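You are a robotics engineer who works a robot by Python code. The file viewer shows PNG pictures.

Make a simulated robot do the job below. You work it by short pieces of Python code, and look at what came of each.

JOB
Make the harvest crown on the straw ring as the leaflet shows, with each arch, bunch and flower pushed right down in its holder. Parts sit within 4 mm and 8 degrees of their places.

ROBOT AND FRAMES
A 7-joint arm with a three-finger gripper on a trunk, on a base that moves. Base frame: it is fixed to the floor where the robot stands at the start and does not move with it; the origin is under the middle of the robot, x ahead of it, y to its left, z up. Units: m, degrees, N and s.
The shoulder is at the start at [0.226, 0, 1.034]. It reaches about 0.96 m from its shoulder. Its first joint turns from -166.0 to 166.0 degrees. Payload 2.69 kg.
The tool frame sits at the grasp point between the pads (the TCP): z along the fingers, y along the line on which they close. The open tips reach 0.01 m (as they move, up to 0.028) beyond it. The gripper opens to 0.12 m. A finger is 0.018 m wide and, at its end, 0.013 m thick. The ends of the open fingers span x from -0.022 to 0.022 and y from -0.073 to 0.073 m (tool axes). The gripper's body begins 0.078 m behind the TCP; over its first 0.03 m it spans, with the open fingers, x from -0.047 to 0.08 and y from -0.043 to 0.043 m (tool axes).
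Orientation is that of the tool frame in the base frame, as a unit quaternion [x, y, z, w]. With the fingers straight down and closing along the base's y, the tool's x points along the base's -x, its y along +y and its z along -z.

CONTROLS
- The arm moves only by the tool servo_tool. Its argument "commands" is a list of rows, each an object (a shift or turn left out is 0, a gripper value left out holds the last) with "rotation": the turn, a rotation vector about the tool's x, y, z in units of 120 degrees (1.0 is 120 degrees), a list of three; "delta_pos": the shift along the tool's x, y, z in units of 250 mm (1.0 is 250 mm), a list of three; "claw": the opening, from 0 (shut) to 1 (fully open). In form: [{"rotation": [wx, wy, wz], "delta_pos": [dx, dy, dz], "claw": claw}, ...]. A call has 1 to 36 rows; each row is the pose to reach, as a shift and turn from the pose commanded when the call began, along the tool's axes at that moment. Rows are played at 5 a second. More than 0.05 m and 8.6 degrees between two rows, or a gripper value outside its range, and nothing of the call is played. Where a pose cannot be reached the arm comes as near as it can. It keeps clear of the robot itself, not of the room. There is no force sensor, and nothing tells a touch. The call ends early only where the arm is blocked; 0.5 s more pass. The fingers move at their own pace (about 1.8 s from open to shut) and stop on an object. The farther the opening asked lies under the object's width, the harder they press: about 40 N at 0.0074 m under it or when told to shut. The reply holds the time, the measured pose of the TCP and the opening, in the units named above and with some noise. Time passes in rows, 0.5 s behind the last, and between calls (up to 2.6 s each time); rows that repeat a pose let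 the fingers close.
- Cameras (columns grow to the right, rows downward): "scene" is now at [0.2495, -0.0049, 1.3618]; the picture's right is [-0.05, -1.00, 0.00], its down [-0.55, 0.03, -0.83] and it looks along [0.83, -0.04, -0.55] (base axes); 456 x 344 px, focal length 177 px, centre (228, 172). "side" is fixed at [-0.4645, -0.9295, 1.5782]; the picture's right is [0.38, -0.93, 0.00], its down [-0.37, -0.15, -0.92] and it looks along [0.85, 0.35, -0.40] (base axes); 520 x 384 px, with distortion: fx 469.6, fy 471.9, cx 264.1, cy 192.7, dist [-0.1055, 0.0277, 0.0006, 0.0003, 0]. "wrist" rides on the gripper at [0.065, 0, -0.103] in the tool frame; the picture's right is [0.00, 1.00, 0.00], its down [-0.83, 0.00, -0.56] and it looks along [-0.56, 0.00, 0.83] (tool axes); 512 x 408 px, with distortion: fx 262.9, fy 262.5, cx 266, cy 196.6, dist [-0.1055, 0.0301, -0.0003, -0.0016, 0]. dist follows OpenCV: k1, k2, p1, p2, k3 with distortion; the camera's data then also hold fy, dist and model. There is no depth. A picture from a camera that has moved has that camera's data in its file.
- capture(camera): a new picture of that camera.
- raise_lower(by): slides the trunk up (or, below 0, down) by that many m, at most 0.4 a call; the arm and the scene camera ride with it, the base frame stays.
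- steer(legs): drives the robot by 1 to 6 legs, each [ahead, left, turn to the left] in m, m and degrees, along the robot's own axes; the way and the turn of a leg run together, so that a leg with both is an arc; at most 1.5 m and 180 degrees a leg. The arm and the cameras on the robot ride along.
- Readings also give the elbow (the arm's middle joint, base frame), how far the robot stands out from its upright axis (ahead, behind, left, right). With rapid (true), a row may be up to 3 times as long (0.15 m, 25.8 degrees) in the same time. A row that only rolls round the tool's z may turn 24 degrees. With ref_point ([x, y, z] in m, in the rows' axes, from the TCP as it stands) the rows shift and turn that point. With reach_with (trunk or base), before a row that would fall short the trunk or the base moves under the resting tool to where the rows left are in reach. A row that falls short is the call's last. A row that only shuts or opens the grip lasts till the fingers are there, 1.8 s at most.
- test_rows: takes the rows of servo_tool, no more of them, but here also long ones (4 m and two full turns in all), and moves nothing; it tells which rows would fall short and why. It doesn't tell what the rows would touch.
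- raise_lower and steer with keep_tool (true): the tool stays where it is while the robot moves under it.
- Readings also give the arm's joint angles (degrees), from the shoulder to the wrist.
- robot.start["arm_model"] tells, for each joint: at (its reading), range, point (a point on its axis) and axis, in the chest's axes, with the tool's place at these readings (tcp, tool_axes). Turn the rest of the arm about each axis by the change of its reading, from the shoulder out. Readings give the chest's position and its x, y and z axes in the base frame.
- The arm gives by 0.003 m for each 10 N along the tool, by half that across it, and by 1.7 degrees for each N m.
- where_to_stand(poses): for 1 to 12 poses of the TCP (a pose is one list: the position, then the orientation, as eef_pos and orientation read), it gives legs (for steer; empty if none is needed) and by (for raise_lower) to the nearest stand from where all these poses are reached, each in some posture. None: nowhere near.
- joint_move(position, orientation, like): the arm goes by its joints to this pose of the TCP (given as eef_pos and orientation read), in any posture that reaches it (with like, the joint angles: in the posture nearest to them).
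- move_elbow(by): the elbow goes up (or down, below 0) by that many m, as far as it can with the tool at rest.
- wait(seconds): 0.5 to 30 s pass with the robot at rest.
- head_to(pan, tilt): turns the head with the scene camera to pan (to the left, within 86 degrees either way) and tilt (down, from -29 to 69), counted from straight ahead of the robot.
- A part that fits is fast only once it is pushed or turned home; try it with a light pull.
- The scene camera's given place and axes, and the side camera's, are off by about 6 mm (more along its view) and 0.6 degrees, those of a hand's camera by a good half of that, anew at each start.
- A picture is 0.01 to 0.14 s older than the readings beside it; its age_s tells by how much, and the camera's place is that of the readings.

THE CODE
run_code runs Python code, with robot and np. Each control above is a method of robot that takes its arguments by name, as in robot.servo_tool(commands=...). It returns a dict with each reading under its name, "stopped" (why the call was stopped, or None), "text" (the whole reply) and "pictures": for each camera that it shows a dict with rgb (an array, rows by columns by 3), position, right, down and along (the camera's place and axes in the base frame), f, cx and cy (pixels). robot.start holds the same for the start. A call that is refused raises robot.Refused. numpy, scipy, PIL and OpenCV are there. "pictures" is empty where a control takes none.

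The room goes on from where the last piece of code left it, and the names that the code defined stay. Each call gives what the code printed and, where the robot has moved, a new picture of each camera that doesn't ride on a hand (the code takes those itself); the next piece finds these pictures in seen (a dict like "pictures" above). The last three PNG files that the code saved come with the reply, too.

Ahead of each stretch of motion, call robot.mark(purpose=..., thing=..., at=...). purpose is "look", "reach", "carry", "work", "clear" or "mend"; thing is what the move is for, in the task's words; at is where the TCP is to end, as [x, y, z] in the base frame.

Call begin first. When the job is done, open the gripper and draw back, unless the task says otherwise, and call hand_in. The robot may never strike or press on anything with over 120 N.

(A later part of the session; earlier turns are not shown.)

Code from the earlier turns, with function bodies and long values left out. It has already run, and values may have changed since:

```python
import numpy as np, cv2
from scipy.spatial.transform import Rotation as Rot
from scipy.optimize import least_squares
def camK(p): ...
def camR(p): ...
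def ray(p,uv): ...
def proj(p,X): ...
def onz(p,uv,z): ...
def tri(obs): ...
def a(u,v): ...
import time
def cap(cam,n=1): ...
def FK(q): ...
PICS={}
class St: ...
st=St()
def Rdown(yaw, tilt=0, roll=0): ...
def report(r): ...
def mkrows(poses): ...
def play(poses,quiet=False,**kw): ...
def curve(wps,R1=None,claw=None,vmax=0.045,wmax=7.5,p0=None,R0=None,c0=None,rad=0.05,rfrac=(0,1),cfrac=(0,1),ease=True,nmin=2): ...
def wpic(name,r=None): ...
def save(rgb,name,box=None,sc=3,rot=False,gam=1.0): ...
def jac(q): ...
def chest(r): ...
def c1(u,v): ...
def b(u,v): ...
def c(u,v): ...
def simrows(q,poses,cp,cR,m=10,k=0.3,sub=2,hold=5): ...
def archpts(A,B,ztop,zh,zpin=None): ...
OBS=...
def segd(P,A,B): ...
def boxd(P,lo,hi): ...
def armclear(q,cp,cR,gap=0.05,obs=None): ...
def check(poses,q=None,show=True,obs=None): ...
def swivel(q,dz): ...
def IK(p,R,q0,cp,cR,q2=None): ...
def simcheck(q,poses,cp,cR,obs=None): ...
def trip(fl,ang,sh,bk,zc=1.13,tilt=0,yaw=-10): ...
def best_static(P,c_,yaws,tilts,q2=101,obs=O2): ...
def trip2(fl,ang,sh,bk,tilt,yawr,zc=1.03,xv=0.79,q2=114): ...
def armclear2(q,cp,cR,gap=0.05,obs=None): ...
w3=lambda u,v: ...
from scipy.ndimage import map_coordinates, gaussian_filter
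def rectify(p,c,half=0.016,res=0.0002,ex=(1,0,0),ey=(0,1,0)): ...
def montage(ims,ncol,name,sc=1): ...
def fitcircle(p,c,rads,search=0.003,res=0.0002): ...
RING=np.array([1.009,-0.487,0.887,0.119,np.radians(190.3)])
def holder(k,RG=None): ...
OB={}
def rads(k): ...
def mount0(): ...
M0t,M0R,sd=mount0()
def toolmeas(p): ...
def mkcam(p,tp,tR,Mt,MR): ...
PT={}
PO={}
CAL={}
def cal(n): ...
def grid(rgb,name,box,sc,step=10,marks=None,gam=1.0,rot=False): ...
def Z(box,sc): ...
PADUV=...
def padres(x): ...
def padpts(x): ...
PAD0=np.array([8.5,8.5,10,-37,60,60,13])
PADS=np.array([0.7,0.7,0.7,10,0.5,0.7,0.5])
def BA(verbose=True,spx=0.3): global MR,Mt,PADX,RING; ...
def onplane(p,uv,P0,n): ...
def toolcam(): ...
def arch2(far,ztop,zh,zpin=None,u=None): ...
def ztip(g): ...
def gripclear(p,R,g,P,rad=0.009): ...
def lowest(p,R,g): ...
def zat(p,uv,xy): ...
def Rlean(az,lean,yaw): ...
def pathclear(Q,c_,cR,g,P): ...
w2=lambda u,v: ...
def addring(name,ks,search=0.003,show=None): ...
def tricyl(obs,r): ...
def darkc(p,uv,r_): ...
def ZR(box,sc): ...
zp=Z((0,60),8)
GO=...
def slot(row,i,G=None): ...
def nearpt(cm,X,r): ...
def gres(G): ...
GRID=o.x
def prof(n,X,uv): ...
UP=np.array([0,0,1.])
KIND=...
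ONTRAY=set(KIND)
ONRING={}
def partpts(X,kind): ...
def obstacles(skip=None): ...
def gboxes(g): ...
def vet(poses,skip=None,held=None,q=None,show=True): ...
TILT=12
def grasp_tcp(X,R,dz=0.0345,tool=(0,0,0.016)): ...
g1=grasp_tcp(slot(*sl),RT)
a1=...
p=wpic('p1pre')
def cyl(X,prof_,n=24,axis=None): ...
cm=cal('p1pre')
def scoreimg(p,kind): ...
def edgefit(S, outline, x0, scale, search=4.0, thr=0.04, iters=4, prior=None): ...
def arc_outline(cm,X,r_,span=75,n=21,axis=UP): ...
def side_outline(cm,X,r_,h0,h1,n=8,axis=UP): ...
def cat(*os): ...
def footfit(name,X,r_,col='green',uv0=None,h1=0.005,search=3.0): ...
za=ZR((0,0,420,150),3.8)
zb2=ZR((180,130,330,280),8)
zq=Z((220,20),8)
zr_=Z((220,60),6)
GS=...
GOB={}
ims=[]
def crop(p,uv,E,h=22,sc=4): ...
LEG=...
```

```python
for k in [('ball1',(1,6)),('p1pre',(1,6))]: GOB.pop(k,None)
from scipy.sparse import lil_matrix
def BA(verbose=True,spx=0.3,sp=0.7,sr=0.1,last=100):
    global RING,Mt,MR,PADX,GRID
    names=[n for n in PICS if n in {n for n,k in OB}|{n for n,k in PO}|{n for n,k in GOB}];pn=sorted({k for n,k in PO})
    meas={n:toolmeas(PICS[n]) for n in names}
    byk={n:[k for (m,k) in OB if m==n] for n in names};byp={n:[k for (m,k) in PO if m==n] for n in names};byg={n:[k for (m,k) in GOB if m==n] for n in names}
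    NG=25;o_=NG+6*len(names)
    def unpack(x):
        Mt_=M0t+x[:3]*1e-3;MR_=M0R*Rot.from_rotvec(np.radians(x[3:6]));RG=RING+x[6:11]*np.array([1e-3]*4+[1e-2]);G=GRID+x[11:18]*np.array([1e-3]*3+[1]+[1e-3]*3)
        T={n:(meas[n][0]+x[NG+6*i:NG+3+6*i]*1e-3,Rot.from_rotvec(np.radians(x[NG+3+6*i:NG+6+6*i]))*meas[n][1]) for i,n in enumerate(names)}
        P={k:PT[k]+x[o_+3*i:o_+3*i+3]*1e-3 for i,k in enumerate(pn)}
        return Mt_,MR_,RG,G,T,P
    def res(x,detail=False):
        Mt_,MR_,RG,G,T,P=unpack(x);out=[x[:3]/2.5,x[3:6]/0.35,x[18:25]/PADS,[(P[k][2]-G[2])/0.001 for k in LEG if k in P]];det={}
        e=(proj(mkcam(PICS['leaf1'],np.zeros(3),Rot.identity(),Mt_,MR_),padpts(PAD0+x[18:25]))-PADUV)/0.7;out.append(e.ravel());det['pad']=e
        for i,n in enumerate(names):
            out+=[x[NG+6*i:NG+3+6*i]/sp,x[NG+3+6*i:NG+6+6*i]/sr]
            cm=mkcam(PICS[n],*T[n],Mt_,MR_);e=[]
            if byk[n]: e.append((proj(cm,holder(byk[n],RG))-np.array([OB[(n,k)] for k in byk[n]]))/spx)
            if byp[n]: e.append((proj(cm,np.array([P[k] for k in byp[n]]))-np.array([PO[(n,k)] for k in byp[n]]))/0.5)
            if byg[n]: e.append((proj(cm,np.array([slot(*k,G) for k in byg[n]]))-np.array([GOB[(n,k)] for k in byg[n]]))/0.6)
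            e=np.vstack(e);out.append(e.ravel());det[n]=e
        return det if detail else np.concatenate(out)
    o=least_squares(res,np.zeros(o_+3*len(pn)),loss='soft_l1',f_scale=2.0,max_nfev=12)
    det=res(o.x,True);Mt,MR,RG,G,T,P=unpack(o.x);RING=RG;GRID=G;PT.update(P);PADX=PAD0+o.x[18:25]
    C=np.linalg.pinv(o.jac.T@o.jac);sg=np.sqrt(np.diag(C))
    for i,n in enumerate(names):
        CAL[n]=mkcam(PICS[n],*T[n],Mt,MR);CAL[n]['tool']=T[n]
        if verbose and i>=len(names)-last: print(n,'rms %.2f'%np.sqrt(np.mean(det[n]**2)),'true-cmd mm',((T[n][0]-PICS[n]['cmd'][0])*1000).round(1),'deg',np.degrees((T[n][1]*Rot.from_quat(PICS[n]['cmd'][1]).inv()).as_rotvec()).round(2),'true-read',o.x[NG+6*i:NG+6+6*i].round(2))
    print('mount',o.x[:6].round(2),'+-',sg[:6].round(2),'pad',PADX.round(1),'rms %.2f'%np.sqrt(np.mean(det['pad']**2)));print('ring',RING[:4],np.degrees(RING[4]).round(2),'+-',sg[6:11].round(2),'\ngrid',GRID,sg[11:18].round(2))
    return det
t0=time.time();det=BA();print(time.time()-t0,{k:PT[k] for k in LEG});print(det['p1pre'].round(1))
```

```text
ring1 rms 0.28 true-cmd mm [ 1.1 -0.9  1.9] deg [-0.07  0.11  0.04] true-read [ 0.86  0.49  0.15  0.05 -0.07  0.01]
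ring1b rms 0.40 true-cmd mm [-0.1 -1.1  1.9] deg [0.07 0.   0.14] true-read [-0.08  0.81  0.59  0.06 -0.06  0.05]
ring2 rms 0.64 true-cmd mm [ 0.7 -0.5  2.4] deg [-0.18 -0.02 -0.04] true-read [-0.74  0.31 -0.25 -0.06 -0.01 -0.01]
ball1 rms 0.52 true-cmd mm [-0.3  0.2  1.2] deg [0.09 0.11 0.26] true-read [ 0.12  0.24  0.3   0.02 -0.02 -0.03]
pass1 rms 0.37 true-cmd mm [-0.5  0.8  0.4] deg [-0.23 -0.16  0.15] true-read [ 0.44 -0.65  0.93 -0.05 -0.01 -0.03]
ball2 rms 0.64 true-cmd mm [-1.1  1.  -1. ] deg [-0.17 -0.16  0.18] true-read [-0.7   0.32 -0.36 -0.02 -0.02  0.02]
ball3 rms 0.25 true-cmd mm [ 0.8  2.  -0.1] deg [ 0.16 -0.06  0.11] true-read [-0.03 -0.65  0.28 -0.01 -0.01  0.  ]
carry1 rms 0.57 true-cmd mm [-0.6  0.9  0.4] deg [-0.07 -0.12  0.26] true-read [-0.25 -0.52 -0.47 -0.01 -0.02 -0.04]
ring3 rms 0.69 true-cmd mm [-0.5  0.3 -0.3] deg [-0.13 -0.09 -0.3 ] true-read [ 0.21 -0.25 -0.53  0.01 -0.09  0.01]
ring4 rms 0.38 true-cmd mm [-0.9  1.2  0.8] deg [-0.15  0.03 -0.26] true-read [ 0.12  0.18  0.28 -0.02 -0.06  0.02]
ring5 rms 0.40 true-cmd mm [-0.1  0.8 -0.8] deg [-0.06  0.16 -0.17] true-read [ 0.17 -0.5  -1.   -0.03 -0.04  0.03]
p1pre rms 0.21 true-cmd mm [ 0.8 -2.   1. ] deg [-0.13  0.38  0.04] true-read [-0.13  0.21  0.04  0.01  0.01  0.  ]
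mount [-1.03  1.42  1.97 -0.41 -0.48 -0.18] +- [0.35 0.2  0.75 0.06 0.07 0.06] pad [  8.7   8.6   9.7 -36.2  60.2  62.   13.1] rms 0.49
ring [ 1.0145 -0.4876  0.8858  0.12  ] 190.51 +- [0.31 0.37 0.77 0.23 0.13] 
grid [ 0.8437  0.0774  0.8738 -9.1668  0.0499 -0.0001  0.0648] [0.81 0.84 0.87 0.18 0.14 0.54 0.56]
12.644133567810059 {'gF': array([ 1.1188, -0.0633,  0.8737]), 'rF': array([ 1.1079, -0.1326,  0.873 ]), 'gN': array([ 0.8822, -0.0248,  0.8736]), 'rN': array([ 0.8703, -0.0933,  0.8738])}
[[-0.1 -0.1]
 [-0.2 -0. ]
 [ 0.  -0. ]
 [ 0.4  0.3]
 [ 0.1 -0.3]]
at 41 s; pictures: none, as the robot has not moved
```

```python
YT=GRID[3];TU=np.array([np.cos(np.radians(YT)),np.sin(np.radians(YT)),0]);TV=np.array([-TU[1],TU[0],0]);RT=Rdown(YT,TILT)
zA=ZR((130,10,400,330),4.5);cm=cal('p1pre')
print('slot',slot(0,1),'rim centre',onz(cm,zA(600,1003),0.910),zat(cm,zA(600,1003),slot(0,1)),'pistil',zat(cm,zA(600,992),slot(0,1)))
sl=(0,1);g1=grasp_tcp(slot(*sl),RT);print(g1)
a2=curve([g1],RT,vmax=0.03);vet(a2,sl)
r=play(a2);p=wpic('p1at');save(p['rgb'],'a.png',None,3,rot=True)
```

```text
slot [0.893  0.0695 0.8738] rim centre [0.8916 0.0697 0.91  ] [0.893  0.0695 0.9074] pistil [0.893  0.0695 0.9111]
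[0.8897 0.07   0.9239]
rows 3 {'arm': (0.05, 'wrist', 2), 'grip': (0.011, 'dtip', 4)} q end [-107.   94.   75.  110.  -97.  -91.   -9.] elbow [0.5  0.15 1.07] q2max 98 q4 107..110 q6min -94 q7 -9..-8
t 42.1 stop None eef [0.8907, 0.0703, 0.9211] err mm [ 1.   0.3 -2.8] rot [-0.14  0.38 -0.19] gap 0.0481 
   q [-106.8, 93.9, 75.6, 109.7, -97.2, -90.5, -8.4] elbow [0.4996, 0.151, 1.07] chest [0.388, -0.1832, 1.0393]
at 42 s; pictures: scene, side, a.png
```

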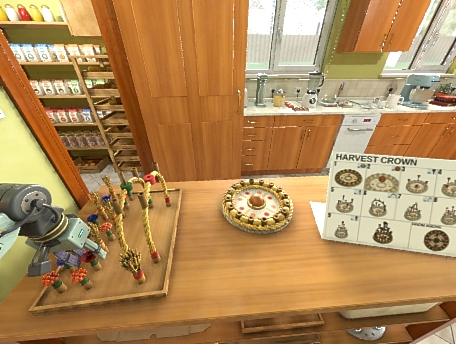

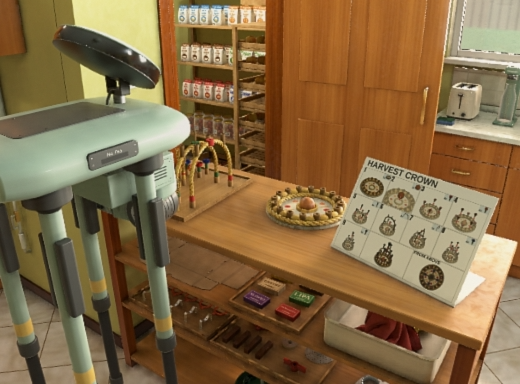

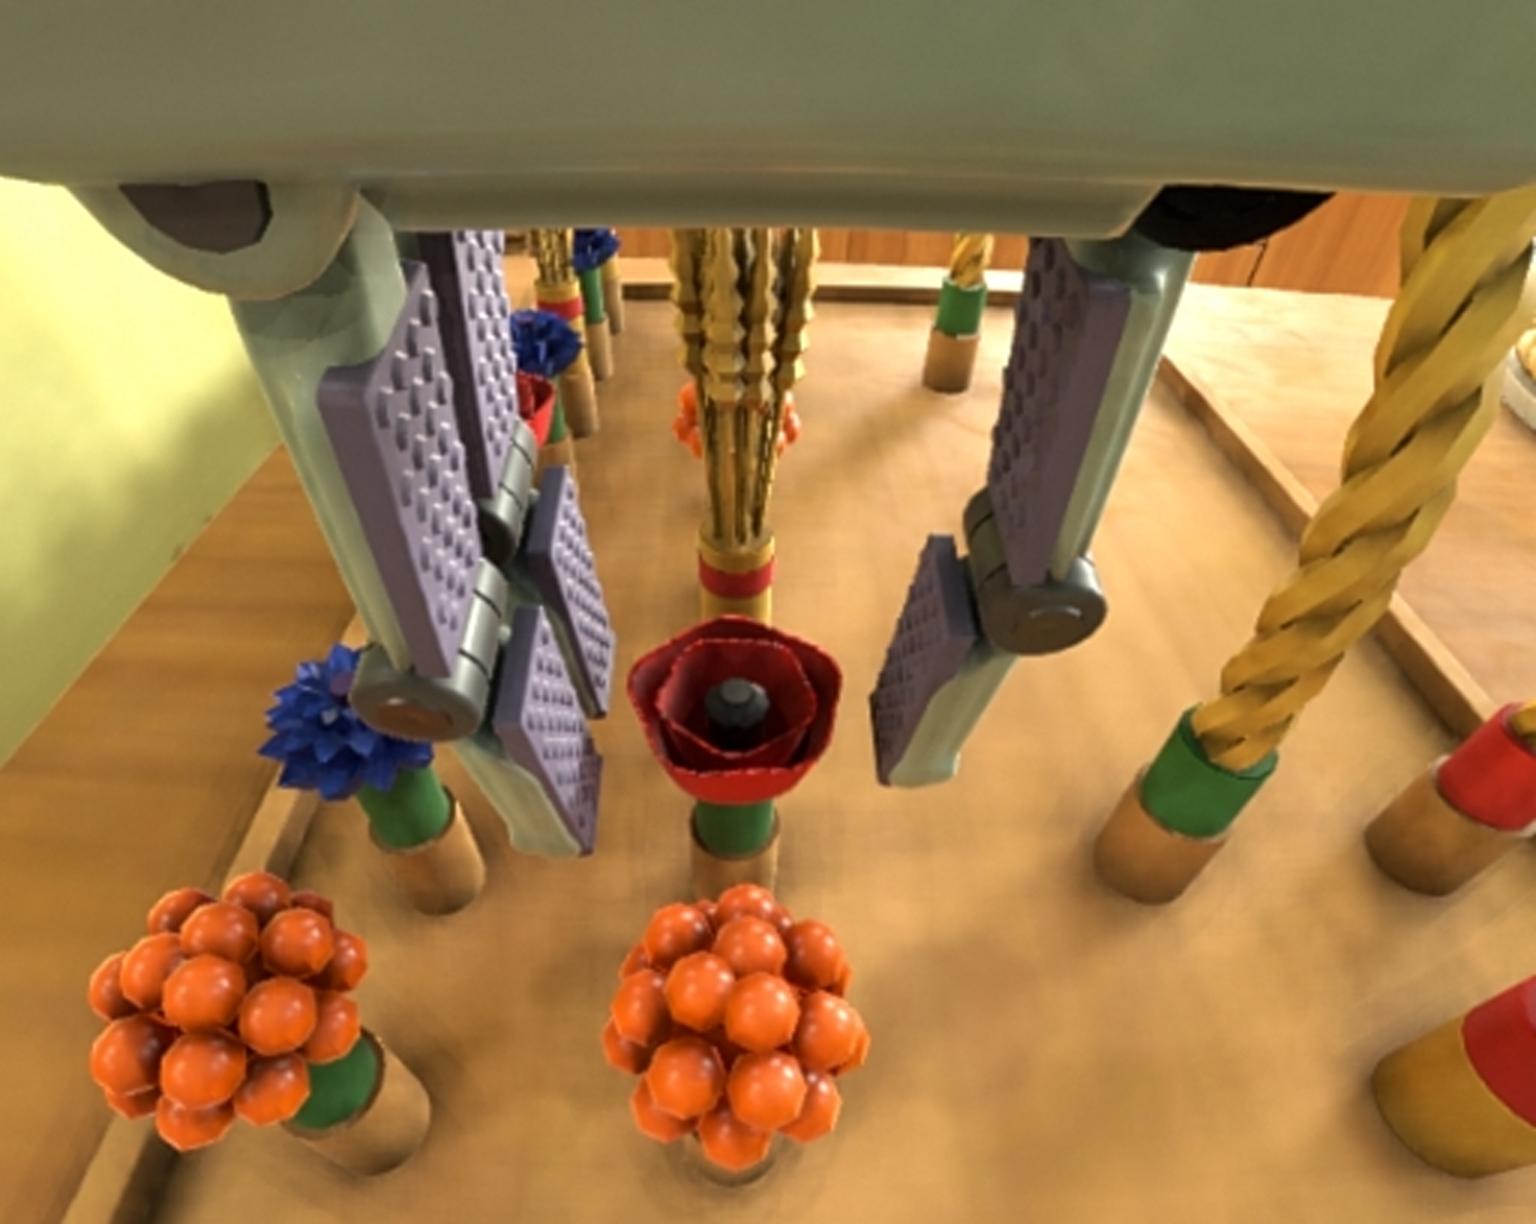

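```python
def occl(cm_tool,X,g):
    # is X hidden by the gripper (boxes)?
    tp,tR=cm_tool;Xt=tR.inv().apply(np.array(X)-tp);P=Mt+np.linspace(0.12,1,70)[:,None]*(Xt-Mt)
    return min(boxd(P,*bx).min() for k,bx in gboxes(g).items() if k not in('cam','body'))<0.001
def autofeat(name,cm,ringks=None,tray=True,search=4.0,rs=0.003,skip=()):
    g=PICS[name]['read']['finger_gap'];F=[];CAL[name]=cm
    def vis(X,r_):
        uv=proj(cm,X);dep=(X-cm['position'])@cm['along']
        return dep>0.05 and 12<uv[0]<500 and 12<uv[1]<322 and not any(occl(cm['tool'],X+r_*np.array(d),g) for d in [(0,0,0),(1,0,0),(-1,0,0),(0,1,0),(0,-1,0)])
    if tray:
        for s_ in ONTRAY:
            if KIND[s_]=='wheat' or s_ in skip or not vis(slot(*s_),0.006) or np.linalg.norm(slot(*s_)-cm['position'])>0.36: continue
            X,E,med=footfit(name,slot(*s_),0.0077,h1=0.004,search=search)
            if len(E)>=22 and med<0.4 and np.linalg.norm(X-slot(*s_))<0.007: F.append((s_,slot(*s_),proj(cm,X),0.6))
        for k in LEG:
            if not vis(PT[k],0.008) or ('green' if k[0]=='g' else 'red') not in OBS: continue
            X,E,med=footfit(name,PT[k],0.0095,'green' if k[0]=='g' else 'red',h1=0.010,search=search)
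            if len(E)>=22 and med<0.4: F.append((k,PT[k],proj(cm,X),0.5))
    for k in (ringks or []):
        if not vis(holder(k),0.009): continue
        c_,sc_,im=fitcircle(cm,holder(k),rads(k),search=rs)
        if sc_>4.3: F.append((k,holder(k),proj(cm,c_),0.35))
    return F
def locate(name,ringks=None,tray=True,skip=(),extra=(),verbose=True,store=True):
    p=PICS[name];T0=toolmeas(p);T=T0
    for it,(se,rs) in enumerate([(5.0,0.004),(2.5,0.0015)]):
        cm=mkcam(p,*T,Mt,MR);cm['tool']=T;F=autofeat(name,cm,ringks,tray,se,rs,skip)+list(extra)
        def f(x):
            c_=mkcam(p,T0[0]+x[:3]*1e-3,Rot.from_rotvec(np.radians(x[3:]))*T0[1],Mt,MR)
            return np.r_[x[:3]/0.7,x[3:]/0.08,np.ravel([(proj(c_,X)-uv)/s_ for _,X,uv,s_ in F])]
        o=least_squares(f,np.zeros(6),loss='soft_l1');T=(T0[0]+o.x[:3]*1e-3,Rot.from_rotvec(np.radians(o.x[3:]))*T0[1])
    cm=mkcam(p,*T,Mt,MR);cm['tool']=T;CAL[name]=cm;cm['F']=F
    err=T[0]-p['cmd'][0];er=np.degrees((T[1]*Rot.from_quat(p['cmd'][1]).inv()).as_rotvec())
    if verbose: print(name,'feats',[(k,round(float(np.linalg.norm(proj(cm,X)-uv)),1)) for k,X,uv,_ in F],'\n   true-cmd mm',(err*1000).round(1),'deg',er.round(2),'true-read',o.x[:3].round(1))
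    return cm
cm=locate('p1at');T=cm['tool']
print('head in tool',(T[1].inv().apply(slot(0,1)+[0,0,0.0345]-T[0])*1000).round(1))
zR=ZR((0,0,512,408),3)
print('pistil top',tri([(cal('p1pre'),zA(600,992)),(cm,zR(736,692))]),'rim',tri([(cal('p1pre'),zA(600,1003)),(cm,zR(736,706))]),slot(0,1))
```

```text
p1at feats [((0, 1), 0.8), ((0, 5), 2.9), ((1, 0), 0.1), ((1, 1), 0.5), ('gN', 0.2), ('rN', 0.6)] 
   true-cmd mm [ 0.5 -0.7 -1.1] deg [-0.13  0.41 -0.26] true-read [-0.4 -0.2  1.2]
head in tool [ 0.3  0.7 14.8]
pistil top (array([0.8928, 0.0694, 0.9113]), [array([-0.2, -0. ]), array([0.3, 0. ])]) rim (array([0.8926, 0.0694, 0.908 ]), [array([-0.2, -0. ]), array([0.3, 0. ])]) [0.893  0.0695 0.8738]
at 42 s; pictures: none, as the robot has not moved
```

```python
robot.mark(purpose='carry',thing='red flower (poppy) 1',at=[float(x) for x in holder(0)+[0,0,0.05]])
r=play([(st.p,st.R,0.027/0.12)])
p=wpic('p1cl')
g0=st.p.copy()
r=play([(g0+[0,0,z],st.R,st.claw) for z in (0.004,0.012,0.025,0.042,0.055)])
p=wpic('p1up');save(p['rgb'],'a.png',None,3,rot=True)
grid(p['rgb'],'b.png',(216,70,316,220),9,rot=True)
grid(PICS['p1cl']['rgb'],'c.png',(216,70,316,220),9,rot=True)
```

```text
t 43.4 stop None eef [0.8907, 0.0703, 0.9214] err mm [ 1.   0.3 -2.5] rot [-0.14  0.38 -0.19] gap 0.0332 
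   q [-106.9, 94.0, 75.6, 109.7, -97.2, -90.5, -8.4] elbow [0.4996, 0.151, 1.07] chest [0.388, -0.1832, 1.0392]
t 45.0 stop None eef [0.8906, 0.0687, 0.98] err mm [ 0.9 -1.3  1.1] rot [-0.14  0.38 -0.19] gap 0.0332 
   q [-105.6, 98.7, 70.4, 106.0, -102.8, -94.5, -7.8] elbow [0.5075, 0.1477, 1.0998] chest [0.3887, -0.1834, 1.0355]
at 45 s; pictures: scene, side, a.png, b.png, c.png
```

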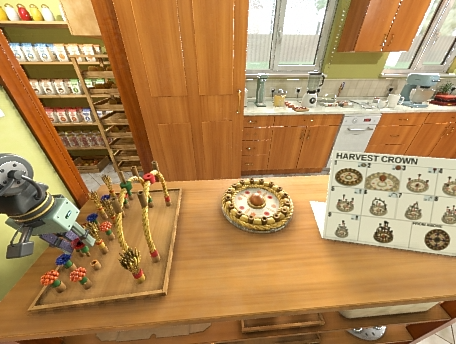

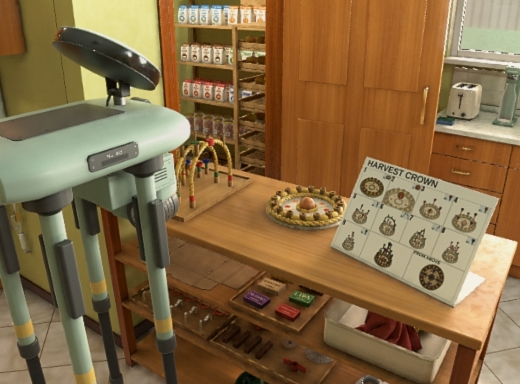

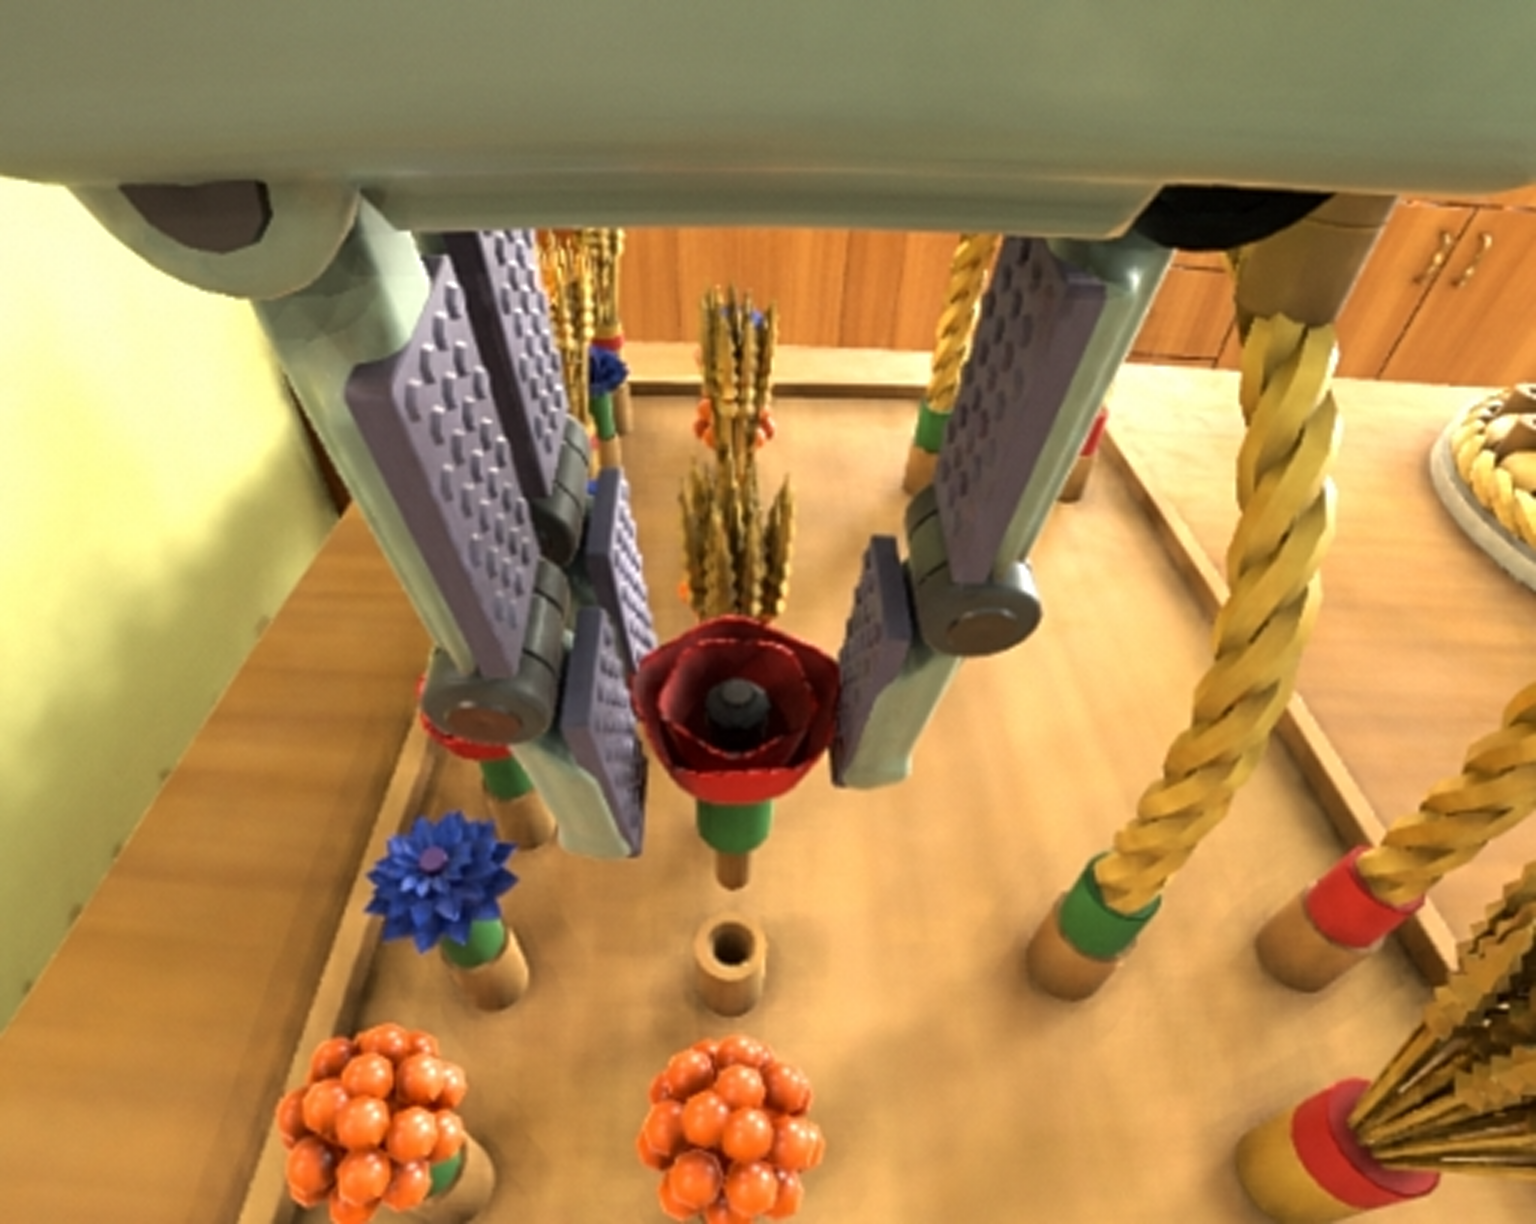

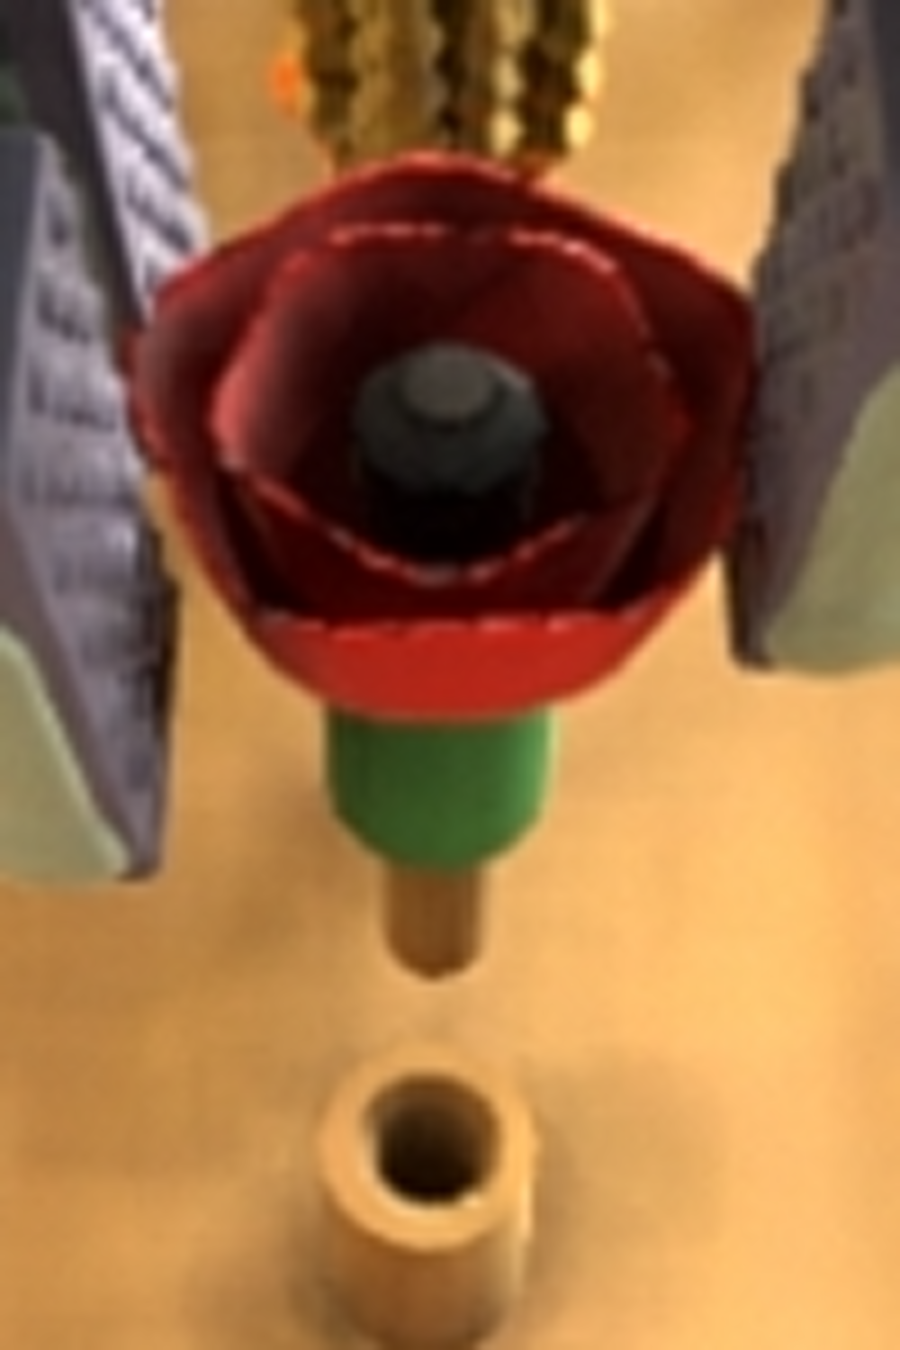

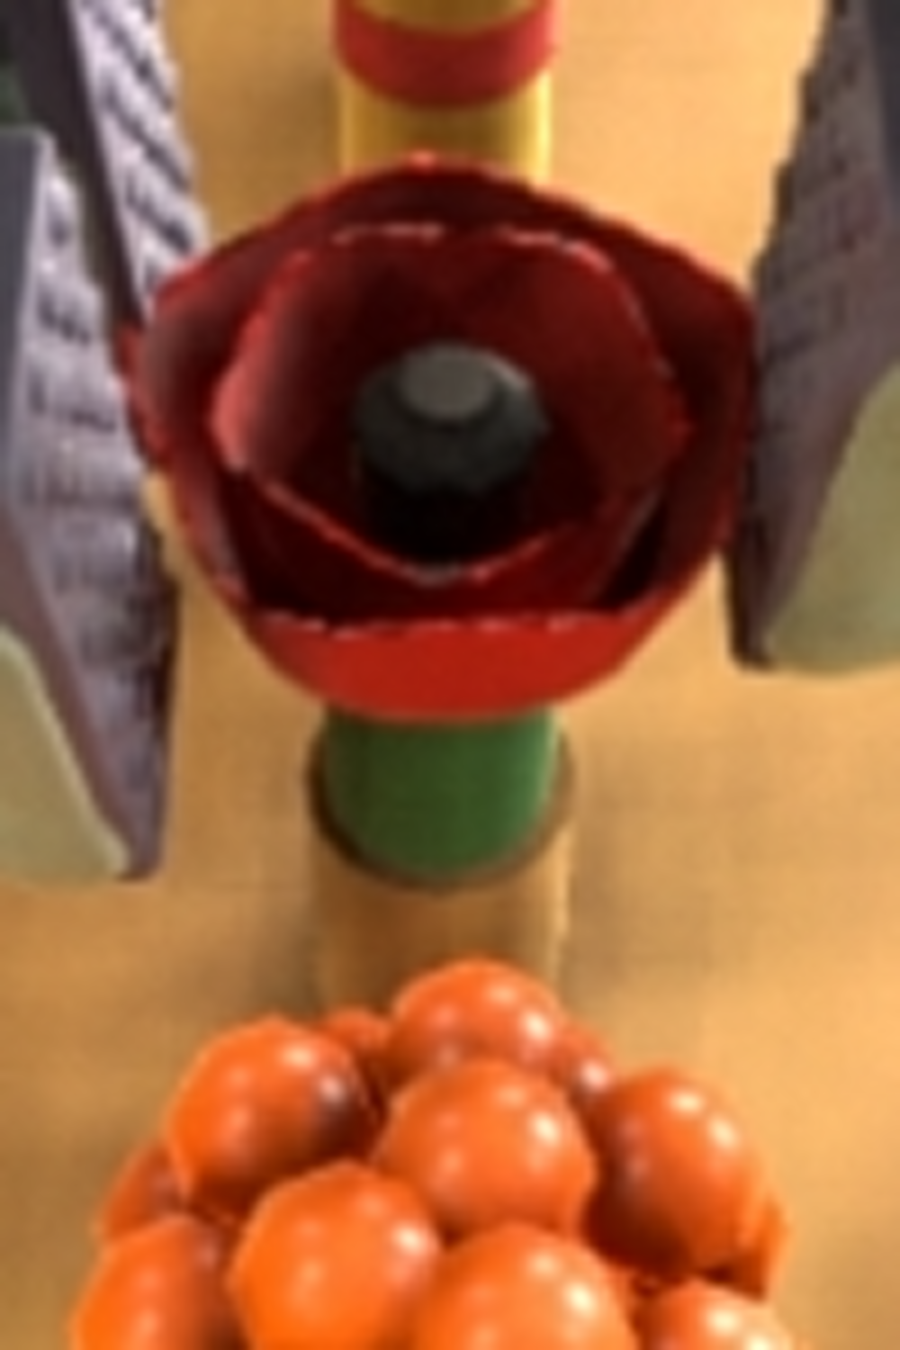

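```python
tc=toolcam()
def toolpic(name): 
    c_=mkcam(PICS[name],np.zeros(3),Rot.identity(),Mt,MR);return c_
T=cal('p1at')['tool'];X,E,med=footfit('p1at',slot(0,1),0.0077,h1=0.004);print('foot vs slot',(X-slot(0,1))*1000)
Ft=T[1].inv().apply(X-T[0]);At=T[1].inv().apply(UP);print(Ft,At)
cu=toolpic('p1up');e1=np.cross([0,1,0],At);e1/=np.linalg.norm(e1);e2=np.cross(At,e1)
ol=lambda x:cat(arc_outline(cu,Ft+x[0]*e1+x[1]*e2,x[2],axis=At),side_outline(cu,Ft+x[0]*e1+x[1]*e2,x[2],0.001,0.005,4,axis=At))
x,E1,med=edgefit(scoreimg(cu,'green'),ol,np.array([0,0,0.0077]),1e-3);print('foot',x*1000,med)
Ft=Ft+x[0]*e1+x[1]*e2
ol=lambda x:cat(arc_outline(cu,Ft+x[0]*e2-x[1]*At,x[2],axis=At,n=13),side_outline(cu,Ft+x[0]*e2-x[1]*At,x[2],0.001,0.008,5,axis=At))
x,E2,med=edgefit(scoreimg(cu,'dark'),ol,np.array([0,0.022,0.0036]),1e-3,search=3);print('peg side,len,r',x*1000,med)
grid(cu['rgb'],'a.png',(226,80,306,170),10,marks=[E1,E2],rot=True)
c1u=locate('p1up',skip=[(0,1)])
c_,sc_,im=fitcircle(c1u,slot(0,1),[0.0093,0.0055]);print((c_-slot(0,1))*1000);save(im,'b.png',None,3)
```

```text
foot vs slot [-0.5432 -0.0388  0.    ]
[0.0077 0.0006 0.0484] [-0.2014 -0.0034 -0.9795]
foot [-0.4798 -0.2138  6.8292] 0.14034854713436018
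peg side,len,r [ 0.2946 21.7645  3.3133] 0.12865904260611372
p1up feats [((1, 1), 0.4)] 
   true-cmd mm [ 0.8 -0.8  0.5] deg [-0.13  0.37 -0.18] true-read [-0.7 -0.4 -0.4]
[-0.6931 -0.2509  0.    ]
at 45 s; pictures: a.png, b.png
```

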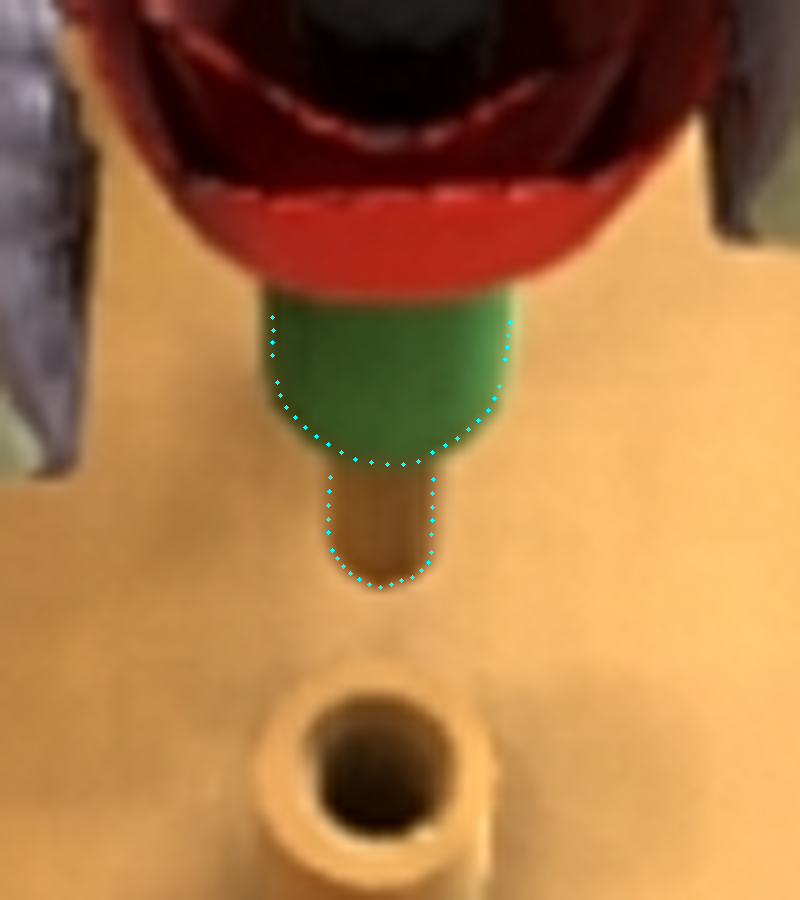

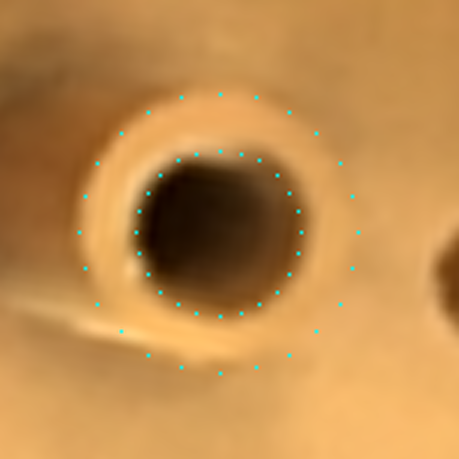

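```python
ONTRAY.discard((0,1));PEG=0.022;RST=0.0069
H={'F':Ft.copy(),'A':At.copy()}
def heldpts(H,top=0.035,rh=0.018): return np.array([[*(H['F']+H['A']*z),r_] for z,r_ in[(top,rh),(0.012,0.008),(0,0.008),(-PEG,0.004)]])
def placeR(yaw,H,tilt=None):
    R=Rdown(yaw,TILT if tilt is None else tilt);return Rot.align_vectors([UP],[R.apply(H['A'])])[0]*R
def carrypath(k,R,hover=0.010,zc=1.06,xv=0.79,rfrac=(0.45,0.9),X=None):
    X=holder(k) if X is None else X
    hp=X+[0,0,PEG+hover]-R.apply(H['F']);w=[[st.p[0],st.p[1],zc]]
    if st.p[0]>0.93: w+=[[xv+0.02,0.075,zc]]
    w+=[[xv,-0.03,zc],[xv,-0.2,zc],[hp[0],hp[1],hp[2]+0.06],hp]
    return curve(w,R,rad=[0.05]+[0.1]*(len(w)-3)+[0.05],rfrac=rfrac),hp
for yw in (YT,10):
    Rk=placeR(yw,H);a3,hp=carrypath(0,Rk);vet(a3,held=heldpts(H))
Rk=placeR(YT,H);a3,hp=carrypath(0,Rk);b_,_=vet(a3,held=heldpts(H),show=False)
if min(v[0] for v in b_.values())>0.012:
    r=play(a3);p=wpic('p1hov');save(p['rgb'],'a.png',None,3,rot=True)
```

```text
rows 18 {'arm': (0.062, 'elbow', 17), 'grip': (0.017, 'dtip', 0), 'held': (0.02, '', 4)} q end [ -31.  113.   83.  105. -102.  -89.  -80.] elbow [ 0.81 -0.14  1.18] q2max 118 q4 102..130 q6min -100 q7 -80..-8
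rows 18 {'arm': (0.065, 'elbow', 17), 'grip': (0.017, 'dtip', 0), 'held': (0.02, '', 4)} q end [ -28.  113.   83.  103. -102.  -93. -100.] elbow [ 0.82 -0.16  1.18] q2max 118 q4 101..130 q6min -100 q7 -100..-8
t 49.1 stop None eef [0.894, -0.5105, 0.9652] err mm [-0.8 -1.  -1.6] rot [-0.14 -0.01 -0.09] gap 0.0332 
   q [-29.7, 106.7, 78.6, 105.2, -97.7, -94.3, -81.6] elbow [0.8245, -0.142, 1.1456] chest [0.3887, -0.1833, 1.0357]
at 49 s; pictures: scene, side, a.png
```

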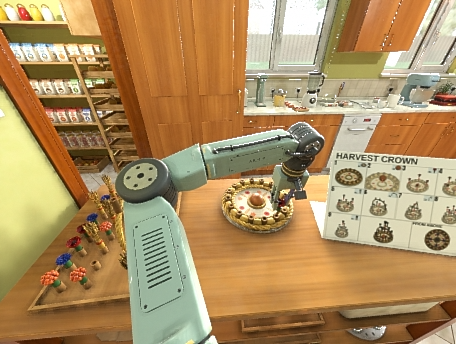

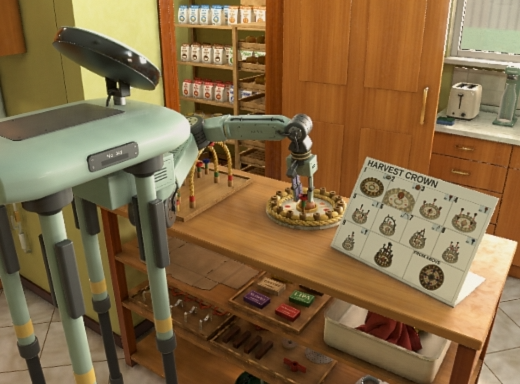

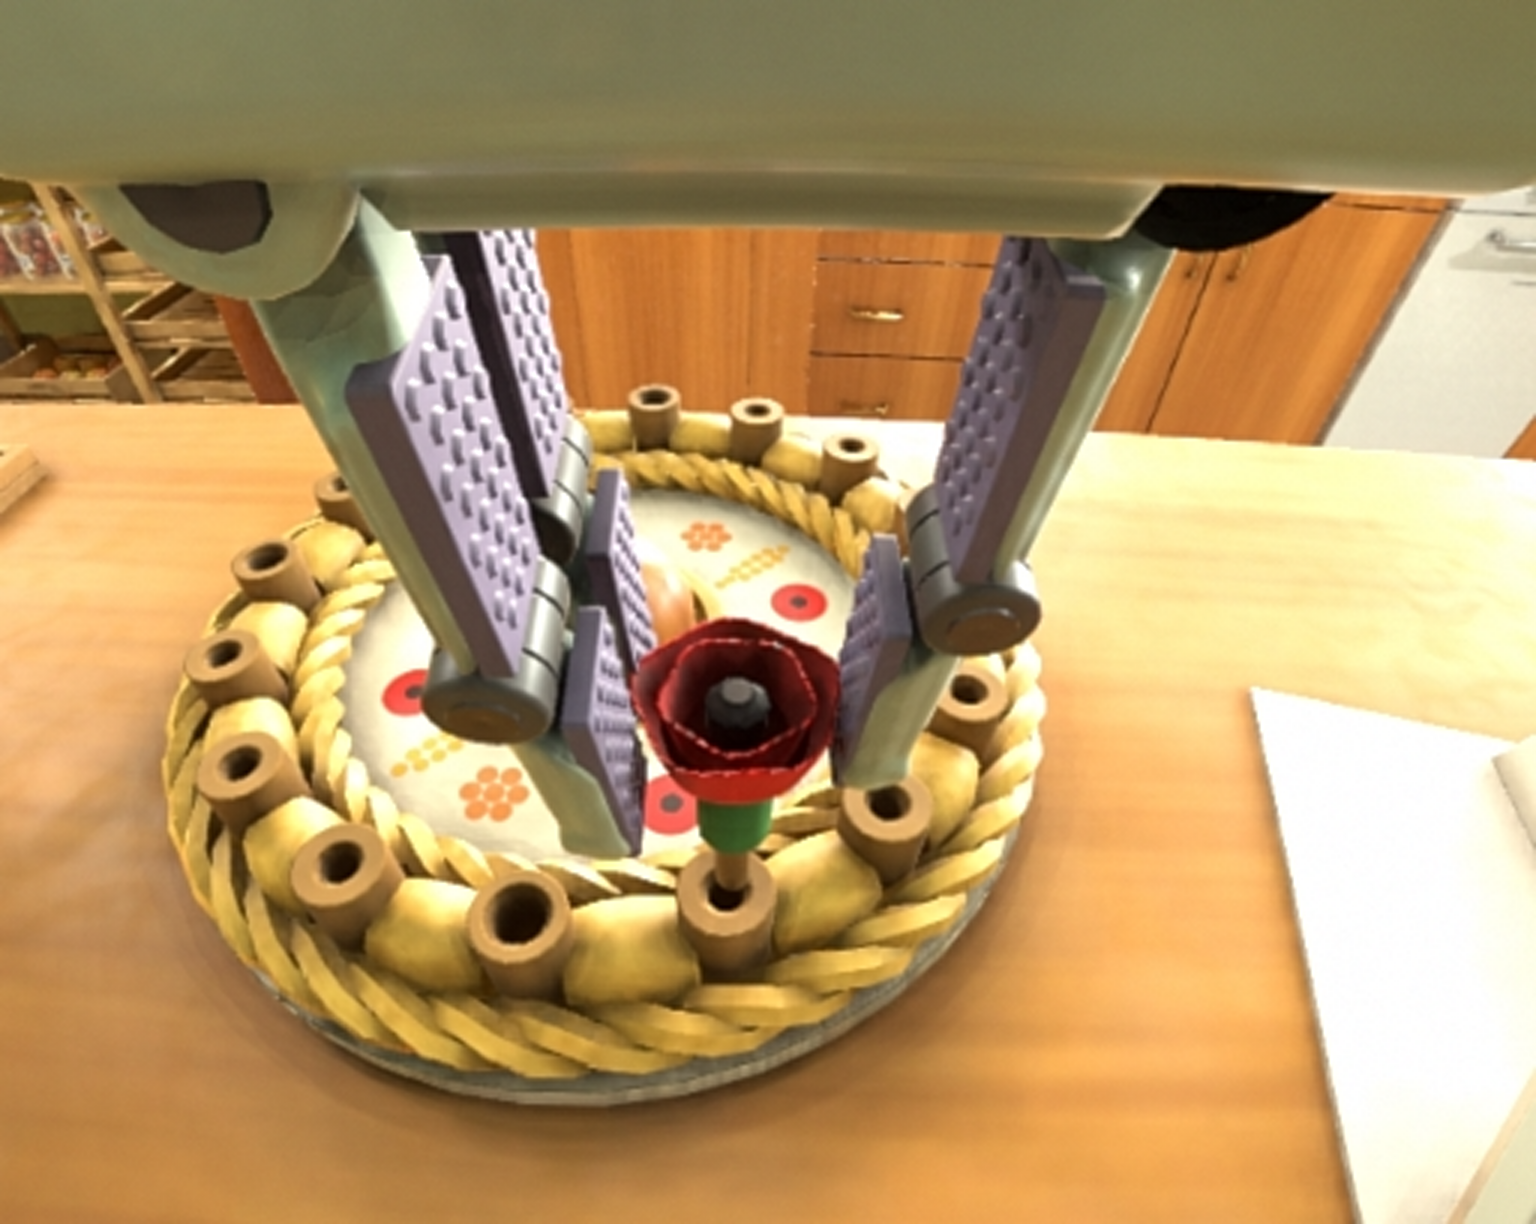

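```python
def freeks(k=None): return [j for j in range(16) if j not in ONRING and j!=k]
def heldfit(name,H,col='green',show=True):
    cu=toolpic(name);Ft,At=H['F'],H['A'];e1=np.cross([0,1,0],At);e1/=np.linalg.norm(e1);e2=np.cross(At,e1)
    ol=lambda x:cat(arc_outline(cu,Ft+x[0]*e1+x[1]*e2,RST,axis=At),side_outline(cu,Ft+x[0]*e1+x[1]*e2,RST,0.001,0.005,4,axis=At))
    x,E1,med=edgefit(scoreimg(cu,col),ol,np.zeros(2),1e-3);return x,E1,med
cm=locate('p1hov',freeks(0),tray=False);T=cm['tool']
x,E1,med=heldfit('p1hov',H);print('foot moved',x*1000,med)
tip=T[0]+T[1].apply(H['F']-PEG*H['A']);print('tip-holder mm',(tip-holder(0))*1000,'axis',T[1].apply(H['A']))
grid(cm['rgb'],'a.png',(226,70,316,170),10,marks=[E1,(proj(cm,cyl(holder(0),[(0.0109,0),(0.0055,0)])),(255,0,255)),(proj(cm,cyl(tip,[(0.0035,0)],12)),(255,255,255))],rot=True)
```

```text
p1hov feats [(1, 0.2), (2, 0.1), (3, 0.2), (4, 0.2), (9, 0.2), (10, 0.0)] 
   true-cmd mm [-1.5 -1.  -1.3] deg [-0.11  0.04 -0.04] true-read [-0.4  0.7  0.1]
foot moved [ 0.1811 -0.0672] 0.23829804199886212
tip-holder mm [-1.5887 -1.156   8.7108] axis [0.0006 0.002  1.    ]
at 49 s; pictures: a.png
```

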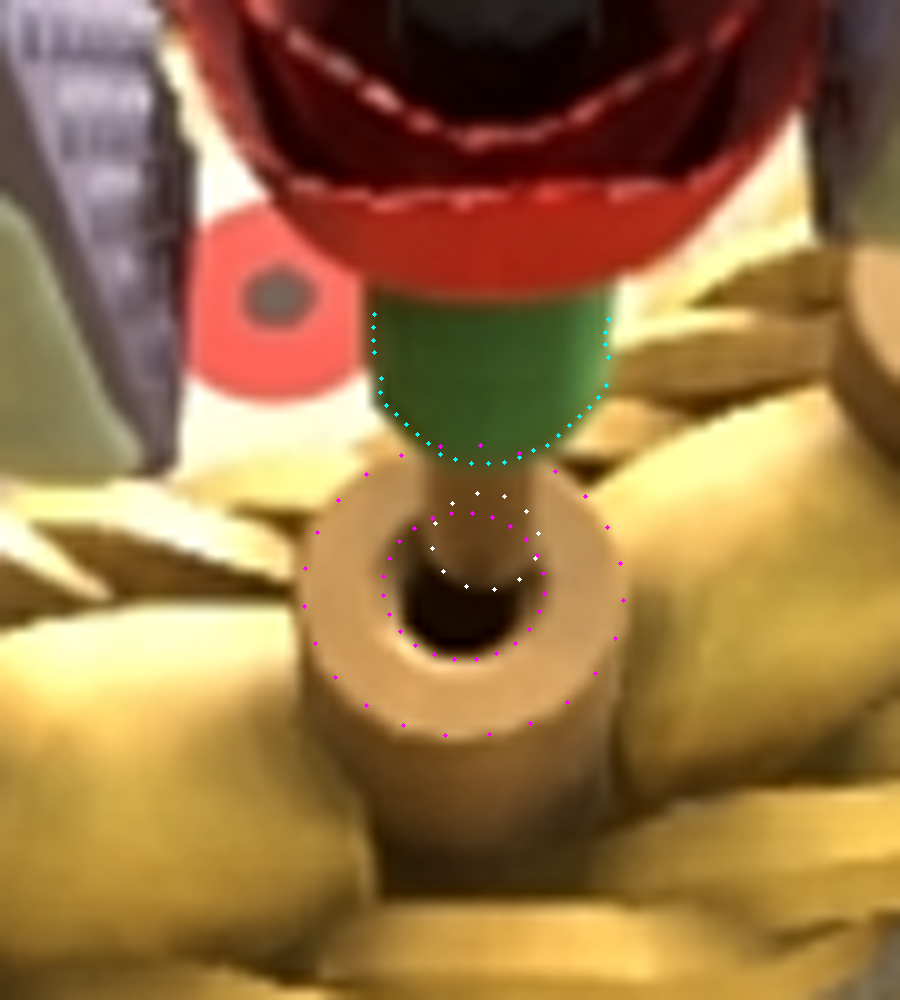

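```python
d=holder(0)-tip;base=st.p+np.r_[d[:2],0];seat=base+[0,0,d[2]-PEG]
rows=[(base+[0,0,-0.002],st.R,st.claw),(base+[0,0,-0.006],st.R,st.claw),(base+[0,0,-0.012],st.R,st.claw),(seat+[0,0,0.010],st.R,st.claw)]
r=play(rows);p=wpic('p1in')
cm=locate('p1in',freeks(0),tray=False);T=cm['tool'];x,E1,med=heldfit('p1in',H);print('foot moved',x*1000,med)
print('foot-holder mm',(T[0]+T[1].apply(H['F'])-holder(0))*1000)
grid(cm['rgb'],'a.png',(206,60,336,220),7,marks=[E1],rot=True)
```

```text
t 50.3 stop None eef [0.8976, -0.5094, 0.9459] err mm [ 1.2 -1.  -0.2] rot [-0.36  0.12  0.  ] gap 0.0332 
   q [-30.3, 105.6, 80.6, 106.2, -96.2, -92.3, -81.7] elbow [0.8258, -0.1426, 1.138] chest [0.3872, -0.1845, 1.036]
p1in feats [(1, 0.3), (2, 0.1), (3, 0.2), (4, 0.1), (9, 0.1), (10, 0.1)] 
   true-cmd mm [ 0.3 -0.6 -0.5] deg [-0.3   0.11 -0.03] true-read [ 0.1  0.2 -0.1]
foot moved [-1.9568 -0.0553] 0.2670435850414749
foot-holder mm [ 1.7887  0.2969 10.8056]
at 50 s; pictures: scene, side, a.png
```

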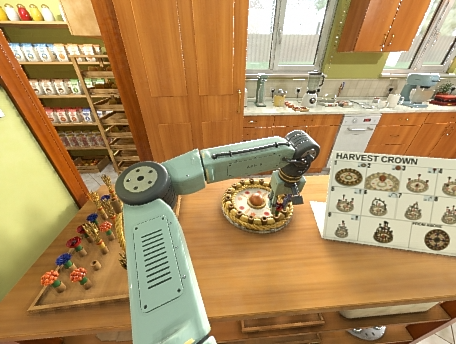

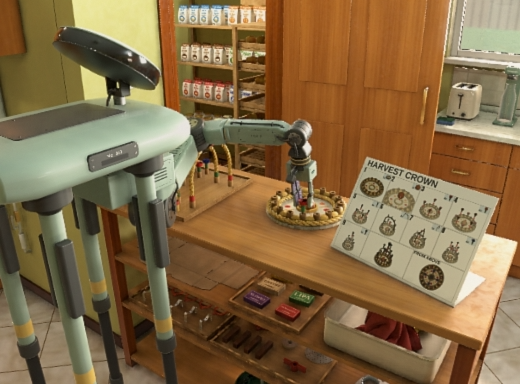

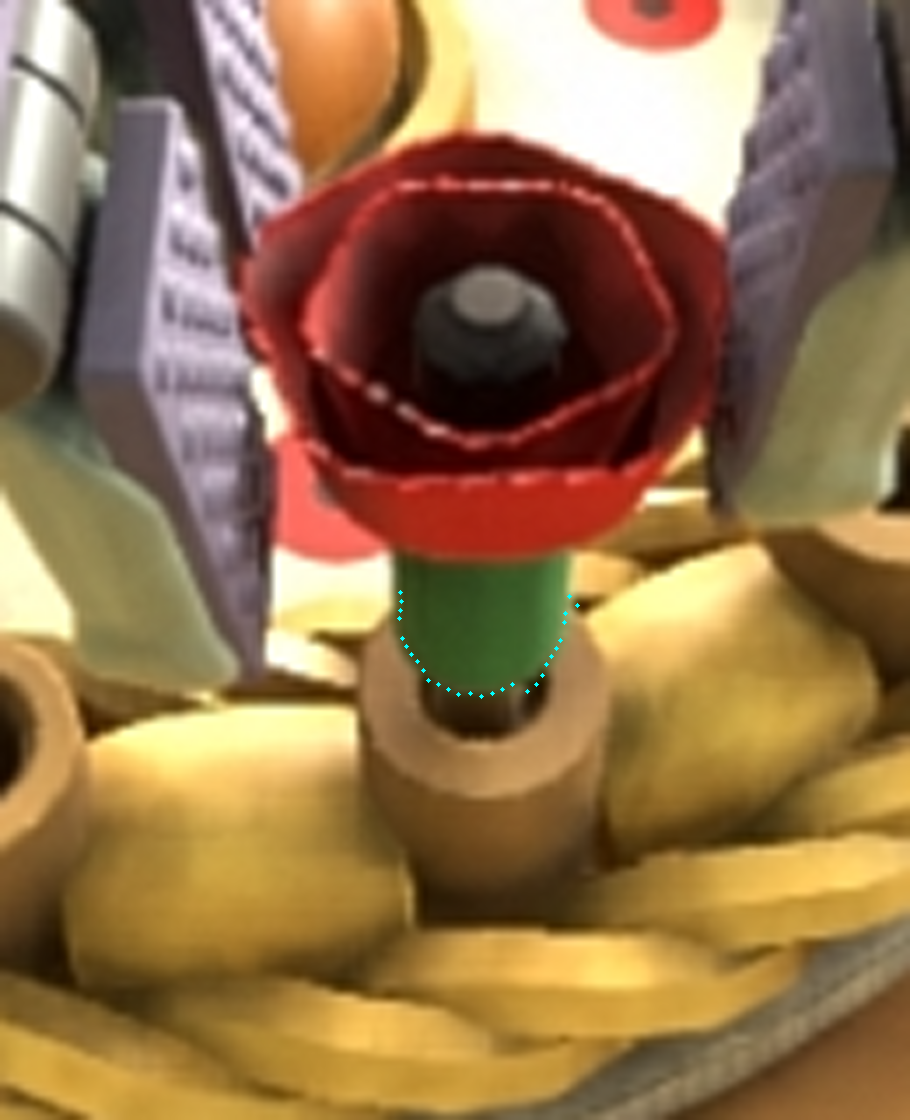

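```python
f=T[0]+T[1].apply(H['F'])-holder(0);seat=st.p-np.array([f[0]*0.8,f[1],f[2]])
robot.mark(purpose='work',thing='red flower (poppy) 1: press home',at=[float(x) for x in seat])
r=play([(seat+[0,0,z],st.R,st.claw) for z in (0.005,0.0,-0.003,-0.005,-0.005)]);p=wpic('p1pr')
cm=locate('p1pr',freeks(0),tray=False);T=cm['tool'];x,E1,med=heldfit('p1pr',H);print('foot moved',x*1000,med)
print('foot-holder mm',(T[0]+T[1].apply(H['F'])-holder(0))*1000)
grid(cm['rgb'],'a.png',(206,60,336,220),7,marks=[E1],rot=True)
```

```text
t 51.4 stop None eef [0.8953, -0.5106, 0.9357] err mm [ 0.3 -2.   5.4] rot [-0.28 -0.36 -0.11] gap 0.0332 
   q [-30.3, 104.7, 81.4, 107.4, -94.7, -91.6, -82.5] elbow [0.8278, -0.1404, 1.1366] chest [0.3876, -0.1826, 1.0352]
p1pr feats [(1, 0.3), (2, 0.1), (3, 0.1), (4, 0.1), (9, 0.1), (10, 0.1)] 
   true-cmd mm [-0.1 -0.8  5.5] deg [-0.36 -0.43 -0.1 ] true-read [-0.2  0.9  0.3]
foot moved [-0.8747  0.0838] 0.20556594411009582
foot-holder mm [ 0.4467 -0.237   0.999 ]
at 51 s; pictures: scene, side, a.png
```

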